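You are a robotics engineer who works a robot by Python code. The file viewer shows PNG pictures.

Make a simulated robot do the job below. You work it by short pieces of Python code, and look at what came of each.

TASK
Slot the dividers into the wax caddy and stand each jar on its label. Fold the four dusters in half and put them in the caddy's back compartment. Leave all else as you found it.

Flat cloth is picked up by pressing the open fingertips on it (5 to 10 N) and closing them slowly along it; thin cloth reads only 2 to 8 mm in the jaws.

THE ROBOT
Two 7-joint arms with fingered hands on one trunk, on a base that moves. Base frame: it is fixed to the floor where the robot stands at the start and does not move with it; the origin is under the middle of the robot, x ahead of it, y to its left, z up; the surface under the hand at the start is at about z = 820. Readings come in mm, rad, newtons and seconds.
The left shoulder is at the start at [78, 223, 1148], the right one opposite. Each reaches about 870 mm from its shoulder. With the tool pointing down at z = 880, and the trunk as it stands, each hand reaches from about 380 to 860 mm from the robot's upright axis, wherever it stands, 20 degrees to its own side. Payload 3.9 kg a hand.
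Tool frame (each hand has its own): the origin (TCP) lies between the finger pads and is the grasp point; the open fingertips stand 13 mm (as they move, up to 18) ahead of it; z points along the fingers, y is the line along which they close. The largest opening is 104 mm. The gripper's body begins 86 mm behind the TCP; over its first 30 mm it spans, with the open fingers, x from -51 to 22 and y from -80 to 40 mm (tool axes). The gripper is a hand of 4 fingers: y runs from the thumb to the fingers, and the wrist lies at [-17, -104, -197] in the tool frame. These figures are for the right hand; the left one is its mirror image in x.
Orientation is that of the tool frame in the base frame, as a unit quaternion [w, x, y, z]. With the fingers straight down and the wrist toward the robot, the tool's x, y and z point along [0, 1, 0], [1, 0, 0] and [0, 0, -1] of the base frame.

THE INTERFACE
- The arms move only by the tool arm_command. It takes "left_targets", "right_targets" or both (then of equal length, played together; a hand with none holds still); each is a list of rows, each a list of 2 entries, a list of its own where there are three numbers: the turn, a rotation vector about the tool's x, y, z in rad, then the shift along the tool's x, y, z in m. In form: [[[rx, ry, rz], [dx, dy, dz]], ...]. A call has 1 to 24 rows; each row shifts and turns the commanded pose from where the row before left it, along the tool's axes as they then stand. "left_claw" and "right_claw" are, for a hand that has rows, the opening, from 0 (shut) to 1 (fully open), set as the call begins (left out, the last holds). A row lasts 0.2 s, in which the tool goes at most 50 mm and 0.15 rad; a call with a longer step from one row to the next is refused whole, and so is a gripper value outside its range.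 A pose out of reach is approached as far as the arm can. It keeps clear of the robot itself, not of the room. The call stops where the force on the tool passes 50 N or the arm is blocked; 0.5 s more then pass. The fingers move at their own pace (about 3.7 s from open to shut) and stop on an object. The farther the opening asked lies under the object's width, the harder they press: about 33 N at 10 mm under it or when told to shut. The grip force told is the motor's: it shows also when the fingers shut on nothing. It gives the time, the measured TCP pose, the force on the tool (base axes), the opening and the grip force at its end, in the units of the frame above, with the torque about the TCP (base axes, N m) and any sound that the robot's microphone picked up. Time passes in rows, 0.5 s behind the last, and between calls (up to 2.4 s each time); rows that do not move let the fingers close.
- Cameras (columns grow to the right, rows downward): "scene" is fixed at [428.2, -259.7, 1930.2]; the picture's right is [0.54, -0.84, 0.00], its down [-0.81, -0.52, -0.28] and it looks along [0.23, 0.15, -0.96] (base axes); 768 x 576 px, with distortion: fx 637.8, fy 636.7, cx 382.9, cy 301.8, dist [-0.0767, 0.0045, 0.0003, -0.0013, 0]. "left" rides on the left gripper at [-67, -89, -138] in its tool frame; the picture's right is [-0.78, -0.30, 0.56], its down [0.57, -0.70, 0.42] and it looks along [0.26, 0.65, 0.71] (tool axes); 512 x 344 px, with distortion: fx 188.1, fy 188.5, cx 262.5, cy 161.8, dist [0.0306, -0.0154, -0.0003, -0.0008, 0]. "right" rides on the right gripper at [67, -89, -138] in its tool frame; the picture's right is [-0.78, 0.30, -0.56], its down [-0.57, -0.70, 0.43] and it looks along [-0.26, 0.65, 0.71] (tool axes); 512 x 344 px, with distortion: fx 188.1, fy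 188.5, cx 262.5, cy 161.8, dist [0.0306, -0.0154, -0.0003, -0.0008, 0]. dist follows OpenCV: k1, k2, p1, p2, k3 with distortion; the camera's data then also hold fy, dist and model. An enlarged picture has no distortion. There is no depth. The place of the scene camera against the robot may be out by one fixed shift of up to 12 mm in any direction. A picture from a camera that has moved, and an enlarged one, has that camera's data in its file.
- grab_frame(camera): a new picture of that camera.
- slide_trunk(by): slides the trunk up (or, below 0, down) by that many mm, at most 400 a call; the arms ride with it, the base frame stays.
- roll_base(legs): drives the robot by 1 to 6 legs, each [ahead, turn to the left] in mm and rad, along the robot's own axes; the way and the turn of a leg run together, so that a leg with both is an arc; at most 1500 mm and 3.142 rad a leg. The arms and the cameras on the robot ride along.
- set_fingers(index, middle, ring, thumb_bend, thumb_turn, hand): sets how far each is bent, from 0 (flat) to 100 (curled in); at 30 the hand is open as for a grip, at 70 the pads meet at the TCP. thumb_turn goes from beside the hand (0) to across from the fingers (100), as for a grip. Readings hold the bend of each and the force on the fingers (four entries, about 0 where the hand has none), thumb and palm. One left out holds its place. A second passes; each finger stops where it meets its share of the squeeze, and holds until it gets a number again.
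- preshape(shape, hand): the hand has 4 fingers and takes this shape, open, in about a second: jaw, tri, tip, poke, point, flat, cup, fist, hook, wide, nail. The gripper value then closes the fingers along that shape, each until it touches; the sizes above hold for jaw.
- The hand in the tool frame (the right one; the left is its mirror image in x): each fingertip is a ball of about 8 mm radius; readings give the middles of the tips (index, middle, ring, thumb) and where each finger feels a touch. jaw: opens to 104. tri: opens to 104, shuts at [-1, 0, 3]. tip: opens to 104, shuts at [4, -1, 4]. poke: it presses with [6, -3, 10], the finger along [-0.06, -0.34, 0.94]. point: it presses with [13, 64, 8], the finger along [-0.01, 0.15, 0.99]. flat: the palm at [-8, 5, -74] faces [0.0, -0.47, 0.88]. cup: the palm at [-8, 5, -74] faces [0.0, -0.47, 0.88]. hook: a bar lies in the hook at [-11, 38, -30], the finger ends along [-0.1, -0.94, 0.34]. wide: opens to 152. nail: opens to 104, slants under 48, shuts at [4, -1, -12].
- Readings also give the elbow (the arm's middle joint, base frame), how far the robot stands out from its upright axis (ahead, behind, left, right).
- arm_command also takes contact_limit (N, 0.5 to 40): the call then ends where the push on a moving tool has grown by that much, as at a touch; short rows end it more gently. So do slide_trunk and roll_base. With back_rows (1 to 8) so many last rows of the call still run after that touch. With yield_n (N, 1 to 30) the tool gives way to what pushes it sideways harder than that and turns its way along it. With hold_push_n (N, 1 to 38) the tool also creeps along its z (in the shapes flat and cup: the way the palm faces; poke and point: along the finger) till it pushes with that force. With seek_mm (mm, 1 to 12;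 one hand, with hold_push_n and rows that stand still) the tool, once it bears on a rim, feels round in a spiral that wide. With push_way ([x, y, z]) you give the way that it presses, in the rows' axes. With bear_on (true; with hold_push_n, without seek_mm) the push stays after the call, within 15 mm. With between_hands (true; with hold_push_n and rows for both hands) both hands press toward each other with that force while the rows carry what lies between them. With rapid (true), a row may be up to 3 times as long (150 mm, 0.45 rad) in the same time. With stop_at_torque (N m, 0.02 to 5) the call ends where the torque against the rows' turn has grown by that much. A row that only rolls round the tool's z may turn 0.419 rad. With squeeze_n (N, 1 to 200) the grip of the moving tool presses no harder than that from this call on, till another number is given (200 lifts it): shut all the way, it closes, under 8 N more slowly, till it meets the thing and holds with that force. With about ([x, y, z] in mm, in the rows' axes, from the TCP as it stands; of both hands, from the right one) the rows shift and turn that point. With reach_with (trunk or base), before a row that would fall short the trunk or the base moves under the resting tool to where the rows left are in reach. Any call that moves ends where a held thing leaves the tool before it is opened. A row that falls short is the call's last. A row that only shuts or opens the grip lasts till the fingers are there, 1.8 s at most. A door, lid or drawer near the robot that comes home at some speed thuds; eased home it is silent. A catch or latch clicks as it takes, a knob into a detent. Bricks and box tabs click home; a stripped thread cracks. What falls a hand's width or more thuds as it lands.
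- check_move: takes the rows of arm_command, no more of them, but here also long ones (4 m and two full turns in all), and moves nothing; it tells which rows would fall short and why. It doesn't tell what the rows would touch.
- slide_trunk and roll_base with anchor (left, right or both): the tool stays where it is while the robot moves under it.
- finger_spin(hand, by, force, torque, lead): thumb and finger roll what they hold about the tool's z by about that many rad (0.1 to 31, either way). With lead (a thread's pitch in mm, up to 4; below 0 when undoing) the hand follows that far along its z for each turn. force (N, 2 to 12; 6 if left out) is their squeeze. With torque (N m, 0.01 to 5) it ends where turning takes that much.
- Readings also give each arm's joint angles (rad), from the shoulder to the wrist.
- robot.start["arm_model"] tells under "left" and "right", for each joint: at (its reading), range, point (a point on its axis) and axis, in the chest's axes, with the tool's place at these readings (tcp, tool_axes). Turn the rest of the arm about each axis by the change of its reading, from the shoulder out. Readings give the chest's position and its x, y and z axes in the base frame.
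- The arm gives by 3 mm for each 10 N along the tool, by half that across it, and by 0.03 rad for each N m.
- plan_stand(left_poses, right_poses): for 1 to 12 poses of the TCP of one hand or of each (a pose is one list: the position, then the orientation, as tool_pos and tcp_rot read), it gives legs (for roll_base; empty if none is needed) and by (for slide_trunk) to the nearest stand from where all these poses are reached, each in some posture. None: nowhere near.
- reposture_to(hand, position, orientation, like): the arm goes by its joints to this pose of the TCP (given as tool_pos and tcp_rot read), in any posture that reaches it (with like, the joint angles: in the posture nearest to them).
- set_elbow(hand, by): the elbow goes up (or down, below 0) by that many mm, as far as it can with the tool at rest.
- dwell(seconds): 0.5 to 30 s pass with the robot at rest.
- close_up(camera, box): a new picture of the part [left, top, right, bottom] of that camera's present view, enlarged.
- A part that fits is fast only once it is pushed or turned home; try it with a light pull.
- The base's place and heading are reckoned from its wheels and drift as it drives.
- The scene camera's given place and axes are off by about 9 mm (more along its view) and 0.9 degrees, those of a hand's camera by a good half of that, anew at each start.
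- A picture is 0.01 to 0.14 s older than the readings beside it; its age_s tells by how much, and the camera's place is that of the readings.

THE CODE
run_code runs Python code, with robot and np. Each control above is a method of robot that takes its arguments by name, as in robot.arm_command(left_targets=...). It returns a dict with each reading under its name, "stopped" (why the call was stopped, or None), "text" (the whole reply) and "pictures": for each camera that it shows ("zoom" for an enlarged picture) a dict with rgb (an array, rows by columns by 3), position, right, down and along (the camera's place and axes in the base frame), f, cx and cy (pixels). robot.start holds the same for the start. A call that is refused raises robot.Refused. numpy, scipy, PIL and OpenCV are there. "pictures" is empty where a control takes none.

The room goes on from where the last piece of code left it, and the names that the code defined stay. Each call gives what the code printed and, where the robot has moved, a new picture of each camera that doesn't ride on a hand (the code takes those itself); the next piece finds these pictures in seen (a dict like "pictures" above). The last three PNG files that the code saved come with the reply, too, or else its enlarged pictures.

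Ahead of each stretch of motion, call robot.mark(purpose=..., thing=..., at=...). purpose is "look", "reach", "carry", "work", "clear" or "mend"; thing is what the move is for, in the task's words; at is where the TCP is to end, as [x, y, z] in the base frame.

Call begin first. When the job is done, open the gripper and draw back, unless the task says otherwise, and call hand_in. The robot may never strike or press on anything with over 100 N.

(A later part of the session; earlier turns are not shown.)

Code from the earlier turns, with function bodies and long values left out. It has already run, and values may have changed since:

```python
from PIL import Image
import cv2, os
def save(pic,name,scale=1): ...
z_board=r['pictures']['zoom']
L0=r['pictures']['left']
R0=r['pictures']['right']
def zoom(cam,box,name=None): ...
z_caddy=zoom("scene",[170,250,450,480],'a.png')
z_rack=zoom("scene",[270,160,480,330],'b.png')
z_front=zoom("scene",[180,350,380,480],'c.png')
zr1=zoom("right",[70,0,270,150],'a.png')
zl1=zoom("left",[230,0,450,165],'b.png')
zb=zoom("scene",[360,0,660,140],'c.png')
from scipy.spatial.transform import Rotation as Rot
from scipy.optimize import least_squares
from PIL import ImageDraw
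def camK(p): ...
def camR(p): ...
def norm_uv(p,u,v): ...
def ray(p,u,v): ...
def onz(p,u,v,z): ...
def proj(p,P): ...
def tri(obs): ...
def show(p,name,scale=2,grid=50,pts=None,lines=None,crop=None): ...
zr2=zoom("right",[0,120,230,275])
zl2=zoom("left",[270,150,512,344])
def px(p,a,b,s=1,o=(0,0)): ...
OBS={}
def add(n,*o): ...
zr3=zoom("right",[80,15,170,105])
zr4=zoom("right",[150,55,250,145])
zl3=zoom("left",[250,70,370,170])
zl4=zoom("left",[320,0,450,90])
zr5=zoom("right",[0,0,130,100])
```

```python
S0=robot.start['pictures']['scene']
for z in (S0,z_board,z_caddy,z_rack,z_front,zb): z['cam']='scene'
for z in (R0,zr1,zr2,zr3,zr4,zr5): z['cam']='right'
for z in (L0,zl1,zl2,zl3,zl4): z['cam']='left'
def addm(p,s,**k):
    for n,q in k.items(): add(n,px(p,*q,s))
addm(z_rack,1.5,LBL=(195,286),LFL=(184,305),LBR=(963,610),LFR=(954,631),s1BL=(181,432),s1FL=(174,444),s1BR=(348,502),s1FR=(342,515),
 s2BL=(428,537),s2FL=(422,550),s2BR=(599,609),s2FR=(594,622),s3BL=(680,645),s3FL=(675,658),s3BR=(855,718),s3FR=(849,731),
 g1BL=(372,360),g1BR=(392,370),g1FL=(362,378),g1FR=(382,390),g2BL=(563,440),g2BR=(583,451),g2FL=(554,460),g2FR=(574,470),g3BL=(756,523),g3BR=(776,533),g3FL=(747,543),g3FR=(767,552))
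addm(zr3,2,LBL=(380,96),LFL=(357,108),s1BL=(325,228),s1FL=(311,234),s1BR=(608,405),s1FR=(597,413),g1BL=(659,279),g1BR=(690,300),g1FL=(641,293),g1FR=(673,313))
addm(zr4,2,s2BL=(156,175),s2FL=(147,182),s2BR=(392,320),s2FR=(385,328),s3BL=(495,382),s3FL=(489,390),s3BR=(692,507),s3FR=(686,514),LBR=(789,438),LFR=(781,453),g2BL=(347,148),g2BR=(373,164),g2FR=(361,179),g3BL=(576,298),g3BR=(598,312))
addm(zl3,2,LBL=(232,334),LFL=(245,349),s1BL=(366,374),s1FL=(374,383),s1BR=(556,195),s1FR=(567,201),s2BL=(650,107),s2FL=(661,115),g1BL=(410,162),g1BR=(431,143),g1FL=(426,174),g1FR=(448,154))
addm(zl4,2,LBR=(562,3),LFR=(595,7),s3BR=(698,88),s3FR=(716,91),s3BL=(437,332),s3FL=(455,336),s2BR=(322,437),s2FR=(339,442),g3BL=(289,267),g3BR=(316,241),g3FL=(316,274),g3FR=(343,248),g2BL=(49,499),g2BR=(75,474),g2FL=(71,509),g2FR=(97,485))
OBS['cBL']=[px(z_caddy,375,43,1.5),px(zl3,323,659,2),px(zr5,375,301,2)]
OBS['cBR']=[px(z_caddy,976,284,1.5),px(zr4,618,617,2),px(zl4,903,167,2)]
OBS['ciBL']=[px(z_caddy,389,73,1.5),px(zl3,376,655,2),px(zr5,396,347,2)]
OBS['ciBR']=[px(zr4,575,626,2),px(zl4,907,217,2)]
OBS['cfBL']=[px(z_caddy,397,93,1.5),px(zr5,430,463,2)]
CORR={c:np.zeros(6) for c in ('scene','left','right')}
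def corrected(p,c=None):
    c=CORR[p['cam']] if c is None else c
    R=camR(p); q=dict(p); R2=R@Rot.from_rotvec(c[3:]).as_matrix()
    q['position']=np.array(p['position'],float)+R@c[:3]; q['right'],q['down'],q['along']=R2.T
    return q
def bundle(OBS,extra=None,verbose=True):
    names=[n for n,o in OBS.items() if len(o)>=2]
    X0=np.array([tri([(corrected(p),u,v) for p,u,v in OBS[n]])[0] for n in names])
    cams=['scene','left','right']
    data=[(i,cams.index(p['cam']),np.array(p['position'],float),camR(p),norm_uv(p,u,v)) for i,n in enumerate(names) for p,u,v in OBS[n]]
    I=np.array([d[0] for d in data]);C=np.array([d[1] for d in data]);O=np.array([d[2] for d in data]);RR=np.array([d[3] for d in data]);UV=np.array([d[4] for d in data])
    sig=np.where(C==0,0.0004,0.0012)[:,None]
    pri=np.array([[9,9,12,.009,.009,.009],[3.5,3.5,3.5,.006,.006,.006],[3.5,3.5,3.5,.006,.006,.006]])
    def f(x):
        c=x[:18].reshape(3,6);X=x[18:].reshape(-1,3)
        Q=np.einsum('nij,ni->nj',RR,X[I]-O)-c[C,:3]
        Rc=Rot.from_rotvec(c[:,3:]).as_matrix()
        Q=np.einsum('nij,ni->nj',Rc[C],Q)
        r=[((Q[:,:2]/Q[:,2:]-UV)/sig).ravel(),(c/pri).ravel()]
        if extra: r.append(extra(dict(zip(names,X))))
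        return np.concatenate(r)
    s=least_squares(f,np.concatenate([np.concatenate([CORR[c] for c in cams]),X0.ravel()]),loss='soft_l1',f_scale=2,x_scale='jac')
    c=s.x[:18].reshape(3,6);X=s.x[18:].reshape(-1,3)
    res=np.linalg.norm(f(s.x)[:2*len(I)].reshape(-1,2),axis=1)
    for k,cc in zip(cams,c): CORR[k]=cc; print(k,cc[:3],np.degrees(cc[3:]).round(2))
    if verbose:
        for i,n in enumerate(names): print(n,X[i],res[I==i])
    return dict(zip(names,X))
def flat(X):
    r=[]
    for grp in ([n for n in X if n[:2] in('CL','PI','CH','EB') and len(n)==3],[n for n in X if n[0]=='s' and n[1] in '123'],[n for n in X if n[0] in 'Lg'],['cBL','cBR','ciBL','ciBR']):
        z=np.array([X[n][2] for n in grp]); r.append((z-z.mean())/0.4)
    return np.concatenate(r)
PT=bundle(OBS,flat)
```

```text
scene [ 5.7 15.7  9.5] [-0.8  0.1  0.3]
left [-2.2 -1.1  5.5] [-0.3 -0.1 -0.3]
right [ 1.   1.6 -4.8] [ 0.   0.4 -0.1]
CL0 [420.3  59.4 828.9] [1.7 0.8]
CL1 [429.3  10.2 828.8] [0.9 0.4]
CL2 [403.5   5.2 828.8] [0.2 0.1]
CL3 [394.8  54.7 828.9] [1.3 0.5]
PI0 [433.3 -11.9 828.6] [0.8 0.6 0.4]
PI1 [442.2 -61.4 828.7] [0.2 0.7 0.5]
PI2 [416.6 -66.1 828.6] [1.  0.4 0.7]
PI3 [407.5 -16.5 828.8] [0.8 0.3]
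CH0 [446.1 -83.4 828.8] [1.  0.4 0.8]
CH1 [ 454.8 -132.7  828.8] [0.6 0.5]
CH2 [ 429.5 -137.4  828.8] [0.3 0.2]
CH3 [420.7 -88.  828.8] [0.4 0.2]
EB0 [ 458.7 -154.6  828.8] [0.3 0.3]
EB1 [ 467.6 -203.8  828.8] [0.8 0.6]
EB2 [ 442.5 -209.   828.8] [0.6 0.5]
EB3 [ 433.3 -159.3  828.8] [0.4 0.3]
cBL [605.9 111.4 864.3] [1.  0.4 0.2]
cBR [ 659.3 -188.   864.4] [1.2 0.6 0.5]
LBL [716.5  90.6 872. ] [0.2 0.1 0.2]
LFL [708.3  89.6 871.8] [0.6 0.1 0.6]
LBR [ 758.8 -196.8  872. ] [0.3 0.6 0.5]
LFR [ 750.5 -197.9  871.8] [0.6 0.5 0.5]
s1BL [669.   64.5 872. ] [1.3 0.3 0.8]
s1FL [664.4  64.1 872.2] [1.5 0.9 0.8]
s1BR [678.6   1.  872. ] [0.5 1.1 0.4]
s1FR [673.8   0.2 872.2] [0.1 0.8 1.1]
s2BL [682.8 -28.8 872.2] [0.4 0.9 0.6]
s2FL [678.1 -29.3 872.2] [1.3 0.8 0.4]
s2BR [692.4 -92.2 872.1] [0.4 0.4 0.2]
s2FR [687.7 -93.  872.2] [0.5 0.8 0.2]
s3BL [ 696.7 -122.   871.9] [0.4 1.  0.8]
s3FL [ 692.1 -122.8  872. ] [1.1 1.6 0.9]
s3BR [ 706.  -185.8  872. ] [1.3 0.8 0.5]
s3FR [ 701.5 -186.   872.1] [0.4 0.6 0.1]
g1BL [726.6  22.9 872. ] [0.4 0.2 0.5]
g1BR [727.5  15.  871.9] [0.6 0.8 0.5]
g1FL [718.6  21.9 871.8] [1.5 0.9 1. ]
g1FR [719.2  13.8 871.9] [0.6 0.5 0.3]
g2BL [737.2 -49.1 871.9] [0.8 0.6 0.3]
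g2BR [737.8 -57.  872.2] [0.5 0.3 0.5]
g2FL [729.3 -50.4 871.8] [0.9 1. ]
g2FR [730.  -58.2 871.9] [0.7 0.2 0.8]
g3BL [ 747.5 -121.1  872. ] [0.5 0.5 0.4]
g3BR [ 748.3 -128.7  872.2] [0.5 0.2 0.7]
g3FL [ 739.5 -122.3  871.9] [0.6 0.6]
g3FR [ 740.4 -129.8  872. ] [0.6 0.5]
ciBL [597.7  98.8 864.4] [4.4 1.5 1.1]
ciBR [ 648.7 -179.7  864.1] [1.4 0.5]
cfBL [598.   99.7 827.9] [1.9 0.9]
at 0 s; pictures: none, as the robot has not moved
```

```python
d=PT['cBL']-PT['cBR']; yawC=np.arctan2(-d[0],d[1]); print(np.degrees(yawC),np.linalg.norm(d))
d=PT['LBL']-PT['LBR']; yawR=np.arctan2(-d[0],d[1]); print(np.degrees(yawR),np.linalg.norm(d))
OC=(PT['cBL']+PT['cBR'])/2; OC[2]=0
def Rz(a): return Rot.from_rotvec([0,0,a]).as_matrix()
def C2B(a,b,z): return OC+Rz(yawC)@np.array([a,b,z])
def B2C(P): return Rz(yawC).T@(np.array(P)-OC)
def ortho(p,z,arng,brng,s=4,name=None,grid=10,fr=None,raw=False):
    # picture up = +a, picture left = +b
    fr=fr or C2B
    q=p if raw else corrected(p)
    a=np.arange(arng[1],arng[0],-1/s); b=np.arange(brng[1],brng[0],-1/s)
    A,B=np.meshgrid(a,b,indexing='ij')
    o=fr(0,0,z);ea=fr(1,0,z)-o;eb=fr(0,1,z)-o
    P=o+A.reshape(-1,1)*ea+B.reshape(-1,1)*eb
    Q=(P-q['position'])@camR(q); x=Q[:,0]/Q[:,2];y=Q[:,1]/Q[:,2]
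    if 'dist' in q:
        k1,k2,p1,p2,k3=q['dist'];r2=x*x+y*y;g=1+k1*r2+k2*r2**2+k3*r2**3
        x,y=x*g+2*p1*x*y+p2*(r2+2*x*x),y*g+p1*(r2+2*y*y)+2*p2*x*y
    u=(x*q['f']+q['cx']).reshape(A.shape).astype(np.float32);v=(y*q.get('fy',q['f'])+q['cy']).reshape(A.shape).astype(np.float32)
    u[(Q[:,2]<=0).reshape(A.shape)]=-10
    im=Image.fromarray(cv2.remap(np.asarray(p['rgb']).astype(np.uint8),u,v,cv2.INTER_CUBIC))
    if grid:
        d=ImageDraw.Draw(im)
        for aa in range(int(np.ceil(arng[0]/grid))*grid,int(arng[1])+1,grid):
            Y=(arng[1]-aa)*s; d.text((0,Y-5),str(aa),fill=(0,255,0))
            for bb in range(int(np.ceil(brng[0]/grid))*grid,int(brng[1])+1,grid):
                X=(brng[1]-bb)*s; d.line([X-2,Y,X+2,Y],fill=(0,255,0)); d.line([X,Y-2,X,Y+2],fill=(0,255,0))
        for bb in range(int(np.ceil(brng[0]/grid))*grid,int(brng[1])+1,grid): d.text(((brng[1]-bb)*s-8,0),str(bb),fill=(0,255,0))
    if name: im.save(name)
    return im
def stack(ims,name,horiz=False):
    W=sum(i.width for i in ims) if horiz else max(i.width for i in ims);H=max(i.height for i in ims) if horiz else sum(i.height for i in ims)
    o=Image.new('RGB',(W,H));t=0
    for i in ims:
        o.paste(i,(t,0) if horiz else (0,t)); t+=i.width if horiz else i.height
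    o.save(name)
stack([ortho(p,864.3,(-270,-170),(-160,160)) for p in (z_front,zr2,zl2)],'a.png')
for n in PT: 
    if n[0] in 'CPE': print(n,B2C(PT[n]))
```

```text
10.106023517991948 304.110339776666
8.376124511202441 290.5213403693499
CL0 [-191.9  133.4  828.9]
CL1 [-191.6   83.4  828.8]
CL2 [-218.    83.1  828.8]
CL3 [-217.8  133.3  828.9]
PI0 [-191.6   61.   828.6]
PI1 [-191.5   10.7  828.7]
PI2 [-217.6   10.5  828.6]
PI3 [-217.8   60.9  828.8]
CH0 [-191.6  -11.6  828.8]
CH1 [-191.6  -61.7  828.8]
CH2 [-217.3  -61.9  828.8]
CH3 [-217.4  -11.7  828.8]
EB0 [-191.7  -84.   828.8]
EB1 [-191.5 -134.   828.8]
EB2 [-217.1 -134.6  828.8]
EB3 [-217.5  -84.1  828.8]
at 0 s; pictures: a.png
```

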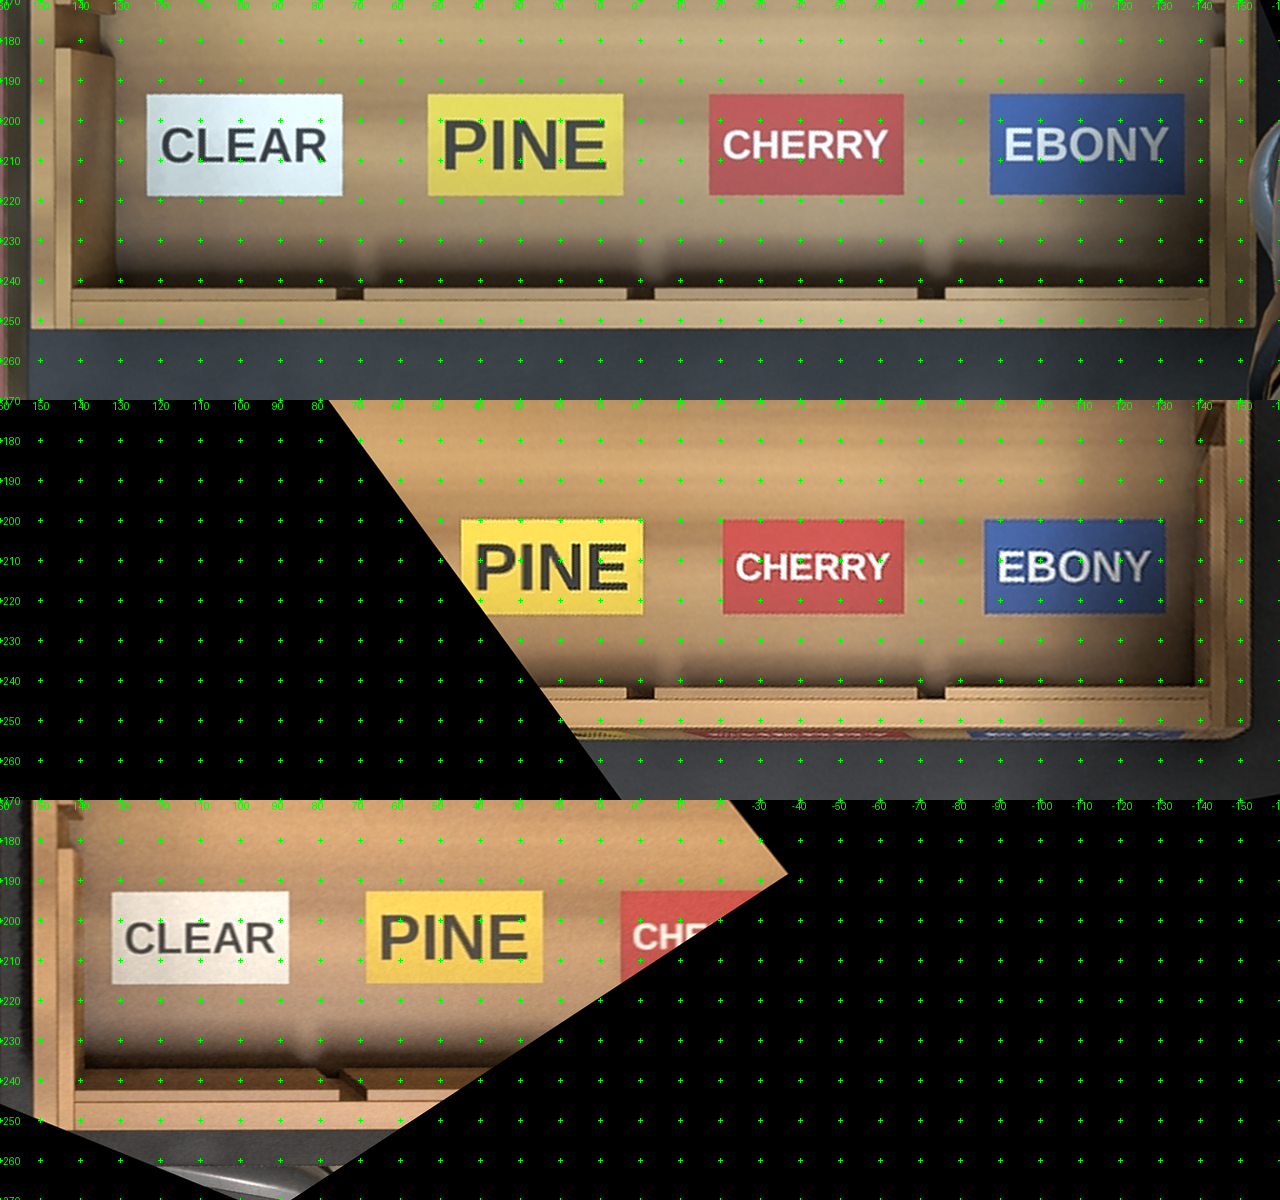

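```python
_zoom=zoom
def zoom(cam,box,name=None):
    z=_zoom(cam,[int(round(b)) for b in box],name); z['cam']=cam; return z
def zoomat(cam,P,half,base=None):
    base=base or {'scene':S0,'left':L0,'right':R0}[cam]
    u,v=proj(corrected(base),P)[0]; H,W=base['rgb'].shape[:2]; hv=half*H/W
    u=np.clip(u,half,W-half);v=np.clip(v,hv,H-hv)
    return zoom(cam,[u-half,v-hv,u+half,v+hv])
gl=zoomat('scene',C2B(-176,144,864),40); gr=zoomat('scene',C2B(-176,-144,864),40)
gl2=zoomat('left',C2B(-176,144,864),40); gr2=zoomat('right',C2B(-176,-144,864),40)
stack([ortho(gl,864.3,(-195,-160),(130,158),10,grid=5),ortho(gl2,864.3,(-195,-160),(130,158),10,grid=5),ortho(gr,864.3,(-195,-160),(-158,-130),10,grid=5),ortho(gr2,864.3,(-195,-160),(-158,-130),10,grid=5)],'a.png',True)
idf=lambda a,b,z:np.array([a,b,z],float)
ortho(S0,822,(330,1020),(-850,350),1,'b.png',50,idf)
stack([ortho(p,872,(20,190),(-160,160),3.5) for p in (z_rack,zr1)],'c.png')
```

```text
at 0 s; pictures: a.png, b.png, c.png
```

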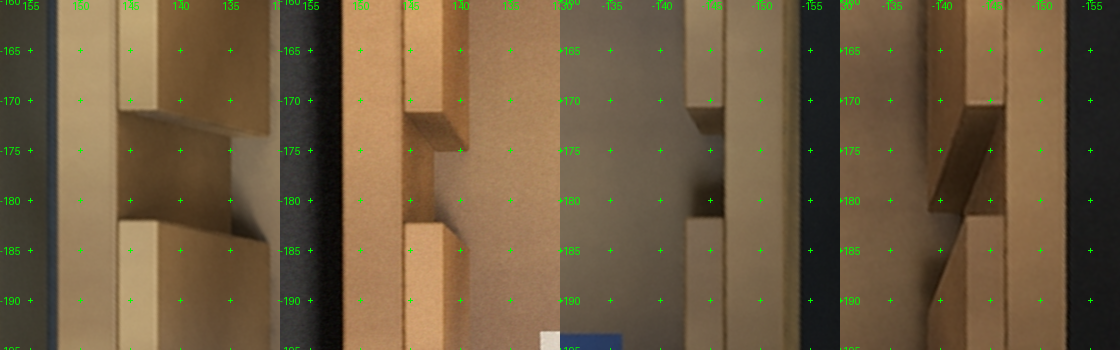

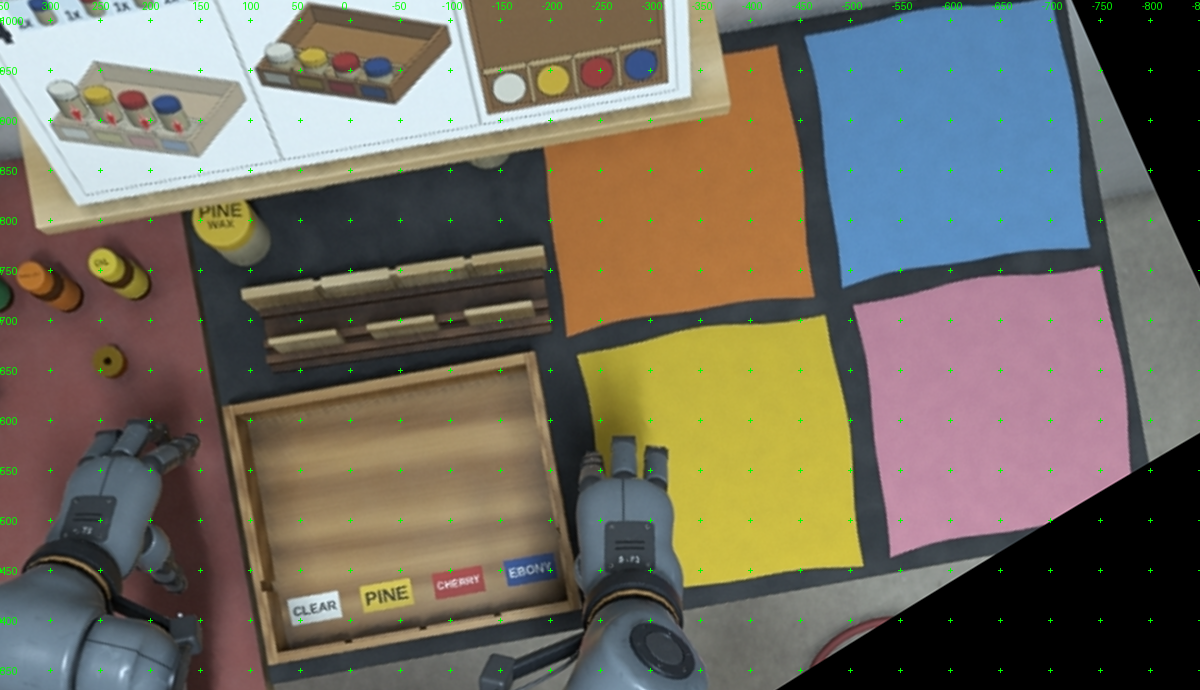

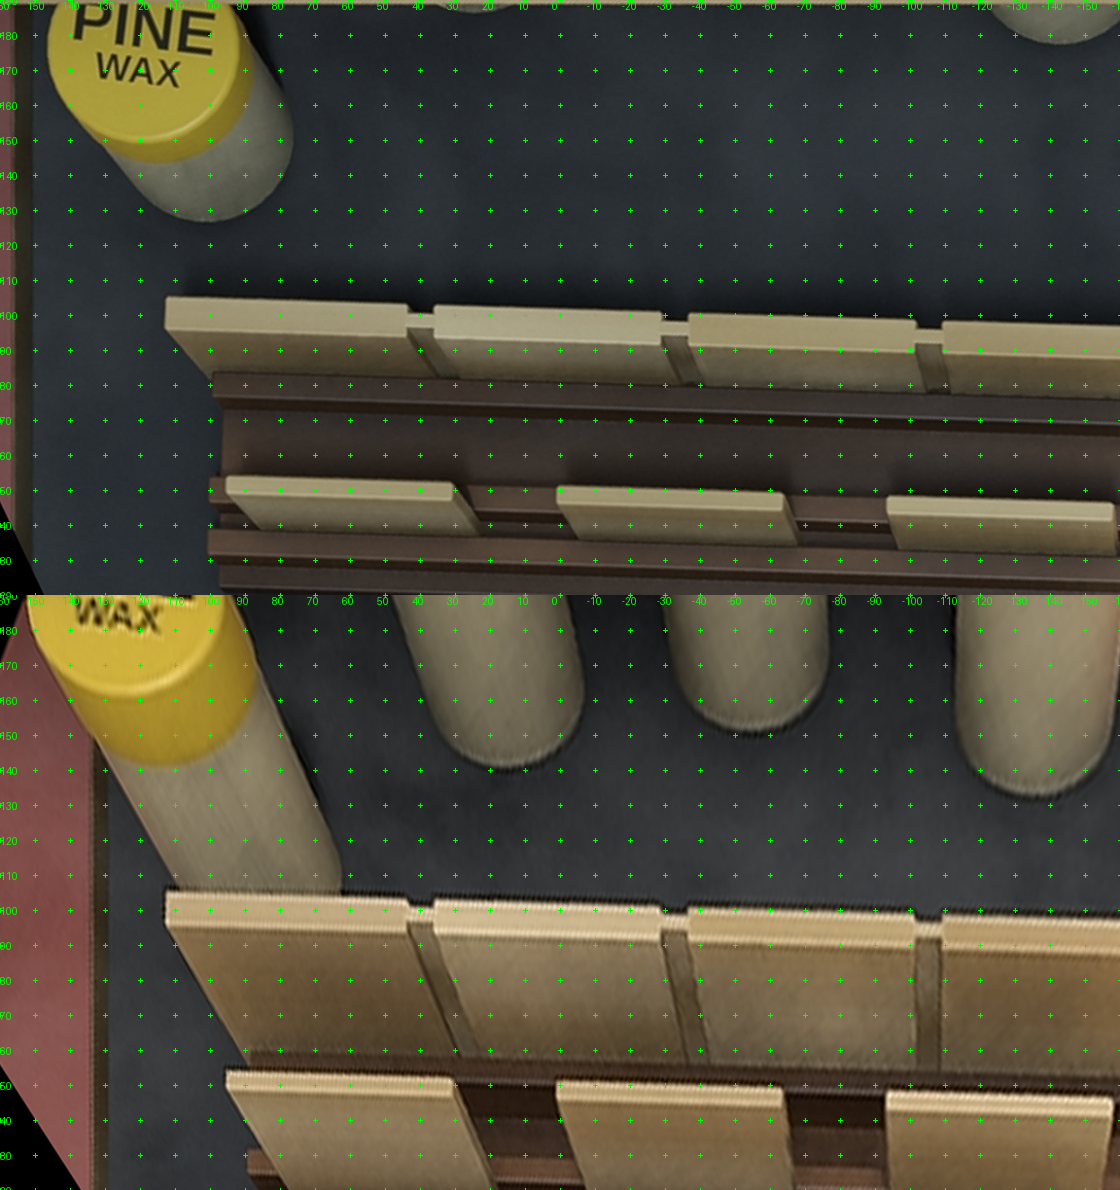

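```python
zs1=zoom('right',[310,0,440,90]); show(zs1,'a.png',2)
zs2=zoom('scene',[530,190,650,280]); show(zs2,'b.png',1)
zs3=zoom('left',[60,0,200,95]); show(zs3,'c.png',1.5)
def ctri(*o): return tri([(corrected(p),u,v) for p,u,v in o])
def conz(o,z): return onz(corrected(o[0]),o[1],o[2],z)
def onvert(o,P):
    # point on the vertical through P nearest to the ray
    c,d=ray(corrected(o[0]),o[1],o[2]); t=((np.array(P[:2])-c[:2])@d[:2])/(d[:2]@d[:2]); X=c+t*d; return X,np.linalg.norm(X[:2]-P[:2])
print(onvert(px(zl3,320,432,2),PT['LFL']),onvert(px(zr4,723,531,2),PT['LFR']))
print('rack rail',ctri(px(zr3,227,327,2),px(zl3,395,487,2)))
print('rack base',onvert(px(zr4,645,664,2),ctri(px(zr4,648,654,2),px(z_rack,860,815,1.5))[0]))
print('yellow corner',ctri(px(zr2,989,150,2),px(z_caddy,1049,338,1.5)))
print('orange corner',ctri(px(zr2,987,118,2),px(z_caddy,1050,293,1.5)))
```

```text
(array([708.3,  89.8, 826.8]), np.float64(0.16487616945523922)) (array([ 750.5, -198.2,  827.6]), np.float64(0.2824554891538139))
rack rail (array([655.5,  76.9, 840.7]), [2.5, 2.5])
rack base (array([ 691.1, -203. ,  816.5]), np.float64(1.4962223107062678))
yellow corner (array([ 664.7, -227.9,  821.6]), [0.1, 0.1])
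orange corner (array([ 684. , -217.2,  819.9]), [0.4, 0.4])
at 0 s; pictures: a.png, b.png, c.png
```

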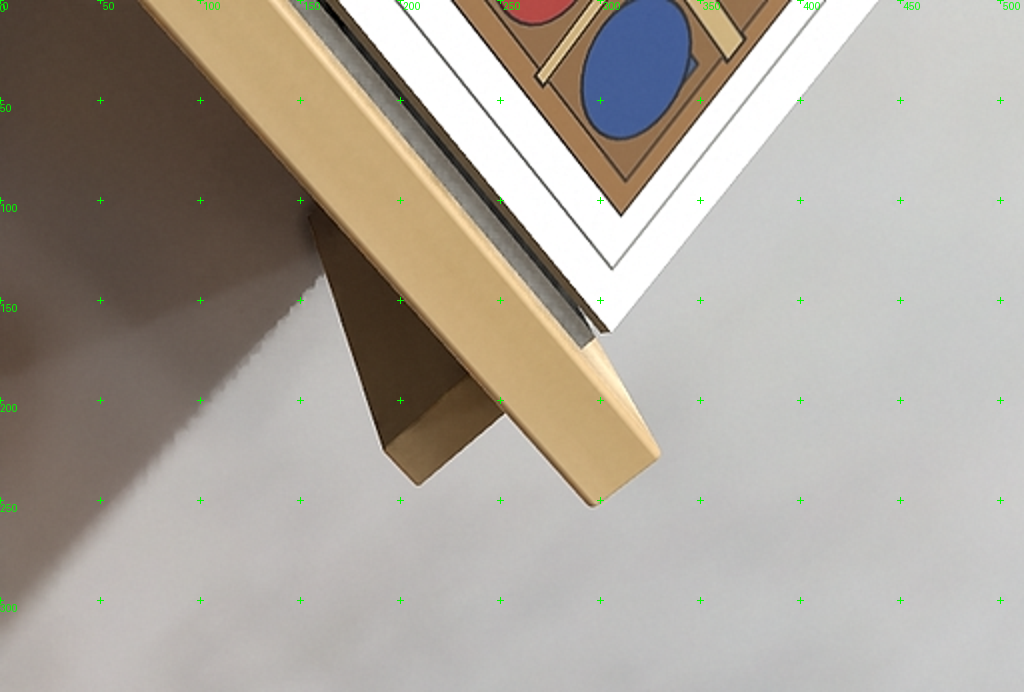

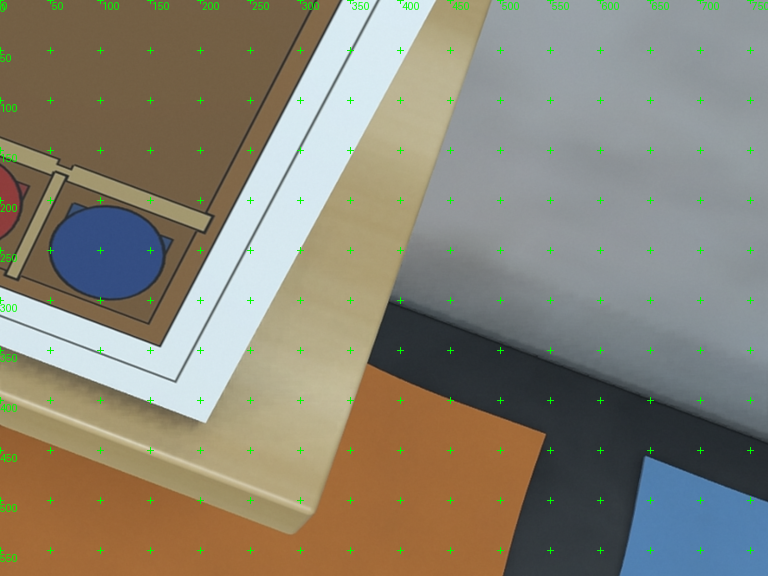

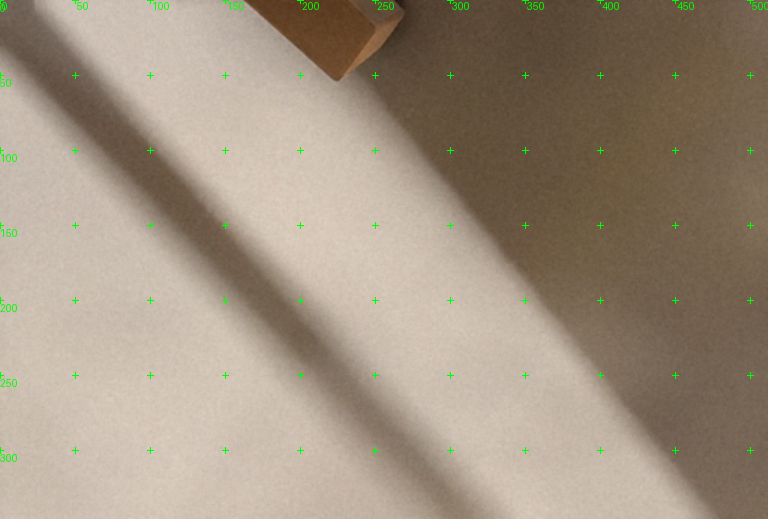

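```python
print('shelf top',ctri(px(zs1,660,455,2),px(zs2,315,512)))
print('shelf bot',ctri(px(zs1,592,507,2),px(zs2,294,534)))
sh=ctri(px(zs1,660,455,2),px(zs2,315,512))[0]
print('shelf left',conz(px(S0,231,137),sh[2]), B2C(sh), B2C(conz(px(S0,231,137),sh[2])))
print('bracket', B2C(ctri(px(zs1,418,486,2),px(zs1,418,486.01,2))[0]) if 0 else '')
for q in [(418,486),(384,451),(308,215)]:
    o,d=ray(corrected(zs1),*px(zs1,*q,2)[1:]); print([B2C(o+d*t) for t in (450,500,550,600)])
print('wall',B2C(conz(px(zs2,390,302),820)),B2C(conz(px(zs2,767,440),820)))
jr=zoom('right',[100,0,260,105]); jl=zoom('left',[230,0,360,135])
for z in (880,885,890):
    pass
stack([ortho(jr,884,(130,270),(-190,170),3),ortho(jl,884,(130,270),(-190,170),3),ortho(z_rack,884,(130,200),(-190,170),3)],'a.png')
print('floor', conz(px(S0,485,568),0),conz(px(S0,200,455),250),conz(px(S0,295,507),250))
```

```text
shelf top (array([ 760.8, -346.1, 1166.8]), [0.7, 0.7])
shelf bot (array([ 760.7, -346.1, 1152.6]), [0.8, 0.8])
shelf left [ 677.5  130.1 1166.8] [  72.2 -325.5 1166.8] [  73.7  157.9 1166.8]
bracket 
[array([ 115.4, -315.9, 1125.2]), array([ 158.9, -339.3, 1117.6]), array([ 202.4, -362.7, 1110. ]), array([ 246. , -386.1, 1102.5])]
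[array([ 120.8, -305.1, 1124.1]), array([ 164.9, -327.3, 1116.4]), array([ 209.1, -349.5, 1108.8]), array([ 253.2, -371.7, 1101.1])]
[array([ 144.1, -256.5, 1140.9]), array([ 190.9, -273.3, 1135.1]), array([ 237.6, -290.1, 1129.3]), array([ 284.3, -306.9, 1123.5])]
wall [ 291.3 -388.7  820. ] [ 292. -504.  820.]
floor [ 358.2 -656.     0. ] [209.9 149.5 250. ] [ 236.4 -128.2  250. ]
at 0 s; pictures: a.png
```

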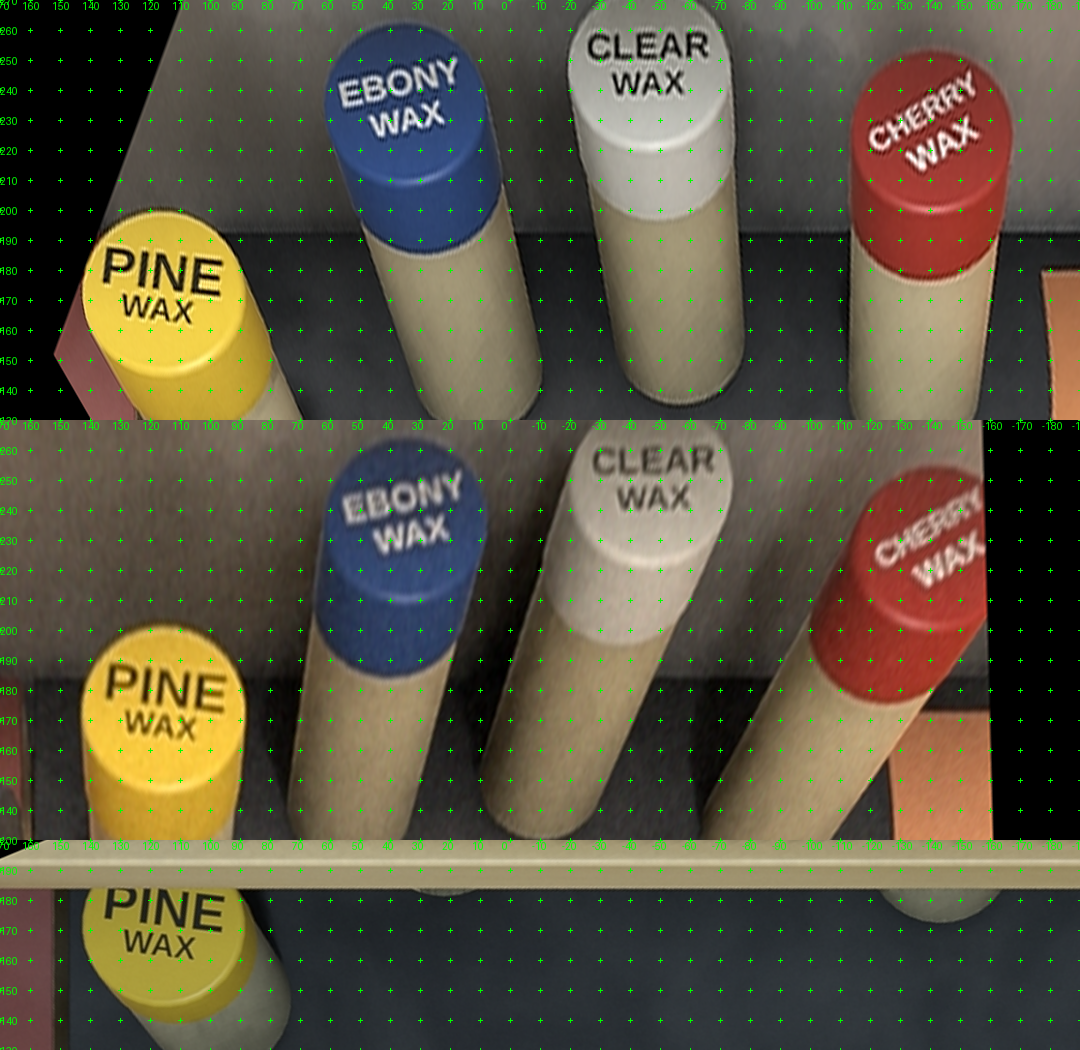

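```python
from scipy.interpolate import PchipInterpolator
ST=dict(robot.start)
def upd(r):
    ST.update({k:v for k,v in r.items() if k not in('pictures',)}); return r
def q2R(q): return Rot.from_quat([q[1],q[2],q[3],q[0]]).as_matrix()
def R2q(R):
    q=Rot.from_matrix(R).as_quat(); return [float(q[3]),float(q[0]),float(q[1]),float(q[2])]
def pose(h): return np.array(ST[h+'_tool_pos'],float),q2R(ST[h+'_tcp_rot'])
RD=np.array([[0,1,0],[1,0,0],[0,0,-1.]])
def down(yaw,pitch=0,roll=0):
    # pitch>0: fingers lean towards tool +y (ahead); roll about tool y
    return Rz(yaw)@RD@Rot.from_rotvec([-pitch,0,0]).as_matrix()@Rot.from_rotvec([0,roll,0]).as_matrix()
def ypr(R):
    e=Rot.from_matrix(R@RD.T).as_euler('ZYX',degrees=True); return e.round(2).tolist()
def dense(h,wps,start=None):
    P,R=start or pose(h); Ps=[P]+[np.array(w[0],float) for w in wps]; Rs=[R]
    for w in wps: Rs.append(Rs[-1] if len(w)<2 or w[1] is None else w[1])
    return Ps,Rs
def sample(Ps,Rs,t,ts,smooth=True):
    rv=np.array([Rot.from_matrix(R@Rs[0].T).as_rotvec() for R in Rs])
    Y=np.hstack([np.array(Ps),rv])
    Z=PchipInterpolator(t,Y)(ts) if (smooth and len(t)>2) else np.array([np.interp(ts,t,Y[:,i]) for i in range(6)]).T
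    return Z[:,:3],[Rot.from_rotvec(z).as_matrix()@Rs[0] for z in Z[:,3:]]
def torows(P,R): return [[Rot.from_matrix(R[i].T@R[i+1]).as_rotvec().tolist(),(R[i].T@(P[i+1]-P[i])/1000).tolist()] for i in range(len(P)-1)]
def plan(W,step=40,ang=0.12,n=None,smooth=True,ease=True):
    D={h:dense(h,w) for h,w in W.items()}
    k=len(next(iter(D.values()))[0])
    seg=[max(max(np.linalg.norm(Ps[i+1]-Ps[i])/step,Rot.from_matrix(Rs[i].T@Rs[i+1]).magnitude()/ang,0.02) for Ps,Rs in D.values()) for i in range(k-1)]
    t=np.concatenate([[0],np.cumsum(seg)]); N=n or max(1,int(np.ceil(t[-1]*(1.15 if ease else 1))))
    while True:
        s=np.linspace(0,1,N+1)
        if ease and N>=4: s=s-0.3*np.sin(2*np.pi*s)/(2*np.pi)
        rows={h:torows(*sample(Ps,Rs,t,s*t[-1],smooth)) for h,(Ps,Rs) in D.items()}
        if all(np.linalg.norm(r[0])<0.148 and np.linalg.norm(r[1])<0.049 for rr in rows.values() for r in rr): return rows
        N+=1
def rep(h):
    P,R=pose(h); print(h,P,ypr(R),'F',ST[h+'_wrist_force'],'M',ST[h+'_moment'],'gap',ST[h+'_finger_gap'],'grip',ST[h+'_grip_force'],'elb',ST[h+'_elbow'])
def go(left=None,right=None,lc=None,rc=None,step=40,ang=0.12,n=None,smooth=True,ease=True,check=False,quiet=False,**kw):
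    W={h:w for h,w in (('left',left),('right',right)) if w is not None}
    rows=plan(W,step,ang,n,smooth,ease); N=len(next(iter(rows.values())))
    if check:
        if N>24: rows=plan_long(W)
        r=robot.check_move(**{h+'_targets':rr for h,rr in rows.items()}); print(N,'rows:',r['text']); return r
    parts=int(np.ceil(N/24)); m=int(np.ceil(N/parts))
    for i in range(0,N,m):
        a={h+'_targets':rr[i:i+m] for h,rr in rows.items()}
        if lc is not None and i==0: a['left_claw']=lc
        if rc is not None and i==0: a['right_claw']=rc
        r=upd(robot.arm_command(**a,**kw))
        if r['stopped']: print('STOPPED',r['stopped']); break
    if not quiet:
        for h in W: rep(h)
        extra=[l for l in r['text'].split('\n') if not any(l.startswith(k) for k in ('left_','right_','clock','trunk travel','robot x','stands out','chest'))]
        if extra: print(extra)
    return r
def plan_long(W):
    D={h:dense(h,w) for h,w in W.items()}; k=len(next(iter(D.values()))[0]); t=np.arange(k)
    return {h:torows(*sample(Ps,Rs,t,np.linspace(0,k-1,(k-1)*(24//(k-1))+1))) for h,(Ps,Rs) in D.items()}
ZR=[[0,0,0],[0,0,0]]
def grip(h,v,n=1,**kw):
    r=upd(robot.arm_command(**{h+'_targets':[ZR]*n,h+'_claw':v},**kw)); rep(h); print(ST[h+'_fingertips'],ST[h+'_finger forces'],r['stopped']); return r
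def mark(p,t,at): robot.mark(purpose=p,thing=t,at=[float(round(x,1)) for x in at])
def frame(cam):
    p=robot.grab_frame(camera=cam)['pictures'][cam]; p['cam']=cam; return p
LC=np.mean([PT[k] for k in('LBL','LFL','LBR','LFR')],0); print(LC)
pre=np.array([LC[0],LC[1],905])
go(right=[([640,-110,985],down(yawR*.7)),(pre,down(yawR)),(pre-[0,0,39],)],check=True)
mark('reach','long divider',pre-[0,0,39])
r=upd(robot.preshape(shape='tri',hand='right')); print(ST['right_fingertips'],ST['right_bend'])
go(right=[([660,-105,975],down(yawR*.7)),(pre,down(yawR))],rc=0.33)
print(ST['right_fingertips'],ST['right_joint angles'])
R1=frame('right'); show(R1,'a.png',2,0,pts=None)
```

```text
[733.5 -53.6 871.9]
12 rows: every row is in reach
right fingertips at the last pose, as now bent (base frame): [[790.0, -32.0, 864.0], [794.0, -55.0, 863.0], [797.0, -79.0, 867.0], [674.0, -62.0, 866.0]]
[[12.1, 58.5, 2.4], [-10.4, 59.5, 4.0], [-30.4, -7.4, -51.2], [0.6, -60.7, 0.6]] [30.0, 30.0, 93.0, 30.0, 98.0]
right [732.7 -52.1 905.8] [8.44, 0.09, -0.07] F [-0.1, -0.2, 0.0] M [0.02, -0.03, 0.03] gap 35.6 grip 0.0 elb [356.0, -298.0, 1073.0]
["right joints allow a turn about the tool's z of: [1.222, -1.047]"]
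[[9.4, 24.7, 3.8], [-11.5, 25.2, 4.7], [-30.6, -7.2, -52.9], [0.3, -25.5, 3.8]] [1.145, 0.562, -1.031, 1.318, 0.773, -1.15, 0.848]
at 5 s; pictures: scene, a.png
```

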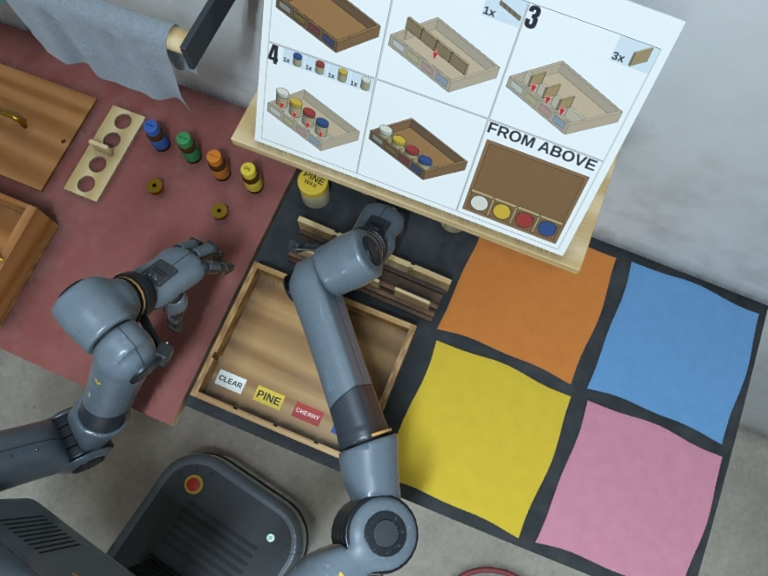

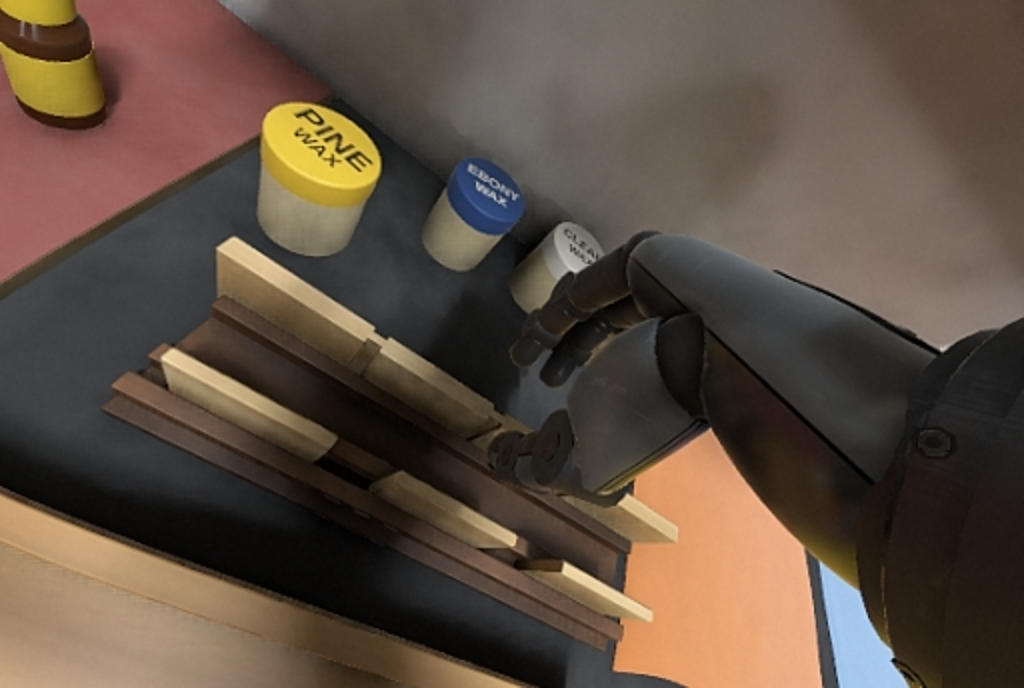

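```python
def tips(h):
    P,R=pose(h); return np.array([P+R@np.array(t) for t in ST[h+'_fingertips']])
def circ(c,r,n,N=24):
    n=np.array(n,float);n/=np.linalg.norm(n);a=np.cross(n,[0.3,0.5,0.8]);a/=np.linalg.norm(a);b=np.cross(n,a)
    return [c+r*(np.cos(t)*a+np.sin(t)*b) for t in np.linspace(0,2*np.pi,N)]
def tipcirc(h,p): return [circ(t,8,t-p['position']) for t in tips(h)[[0,1,3]]]
z1=zoom('right',[90,100,350,300]); q=corrected(z1)
Ls=[[PT[k] for k in('LBL','LFL','LFR','LBR','LBL')]]+[[PT[s+k] for k in('BL','FL','FR','BR','BL')] for s in('s1','s2','s3')]
show(q,'a.png',2.4,0,lines=Ls+tipcirc('right',q))
z2=zoomat('left',pose('right')[0],70); q=corrected(z2)
show(q,'b.png',2,0,lines=Ls+tipcirc('right',q))
```

```text
at 5 s; pictures: a.png, b.png
```

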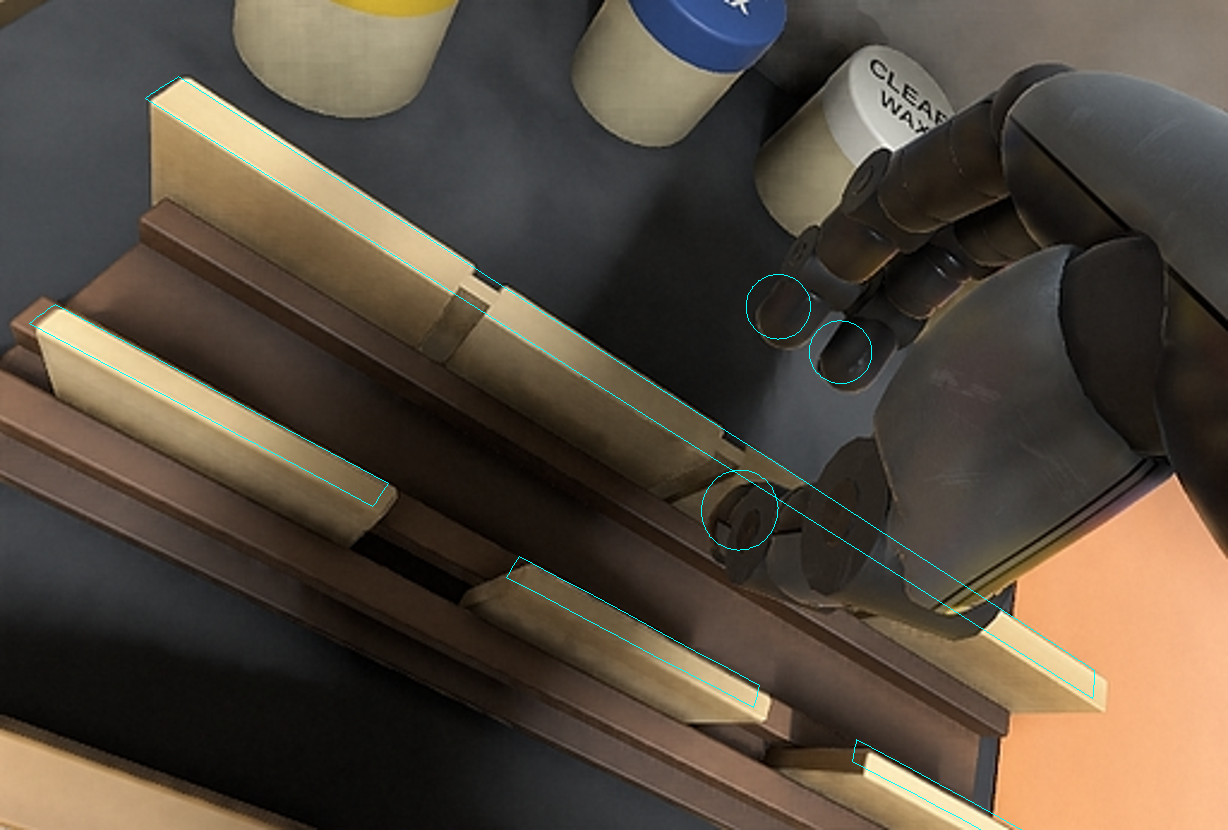

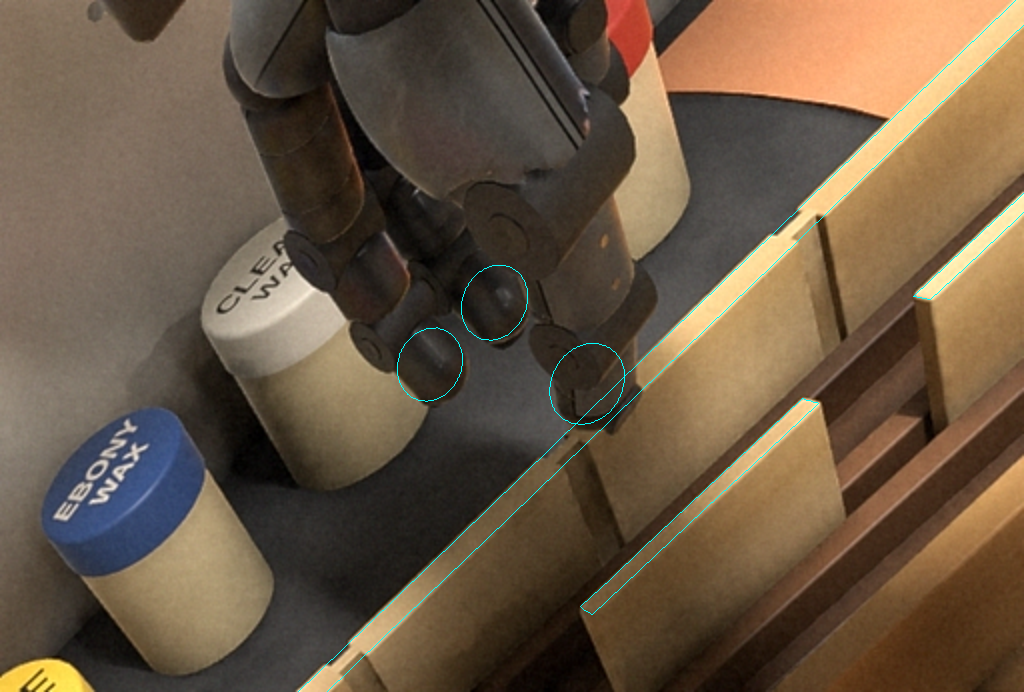

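```python
g=np.array([LC[0],LC[1],865.5])
mark('reach','long divider',g)
go(right=[(g,down(yawR))],step=15)
grip('right',0.0,n=3,squeeze_n=22)
z1=zoom('right',[90,60,370,300]); q=corrected(z1)
show(q,'a.png',2.4,0,lines=Ls+tipcirc('right',q))
z2=zoomat('left',pose('right')[0],110); q=corrected(z2)
show(q,'b.png',2,0,lines=Ls+tipcirc('right',q))
```

```text
right [734.2 -54.4 864.8] [8.19, 0.0, 0.0] F [-0.3, 0.2, 0.0] M [-0.02, -0.03, -0.01] gap 35.6 grip 0.1 elb [350.1, -293.9, 1054.9]
["right joints allow a turn about the tool's z of: [1.222, -1.047]"]
right [734.8 -54.  864.1] [8.11, -0.09, 0.08] F [1.2, 0.6, 0.5] M [0.0, -0.05, -0.07] gap 1.9 grip 22.2 elb [351.0, -294.1, 1055.0]
[[7.2, 6.5, 5.0], [-10.4, 8.0, 2.9], [-29.8, -7.2, -61.1], [1.0, -12.6, 2.6]] [14.0, 8.5, 0.1, 0.0, 22.0, 0.1] None
at 9 s; pictures: scene, a.png, b.png
```

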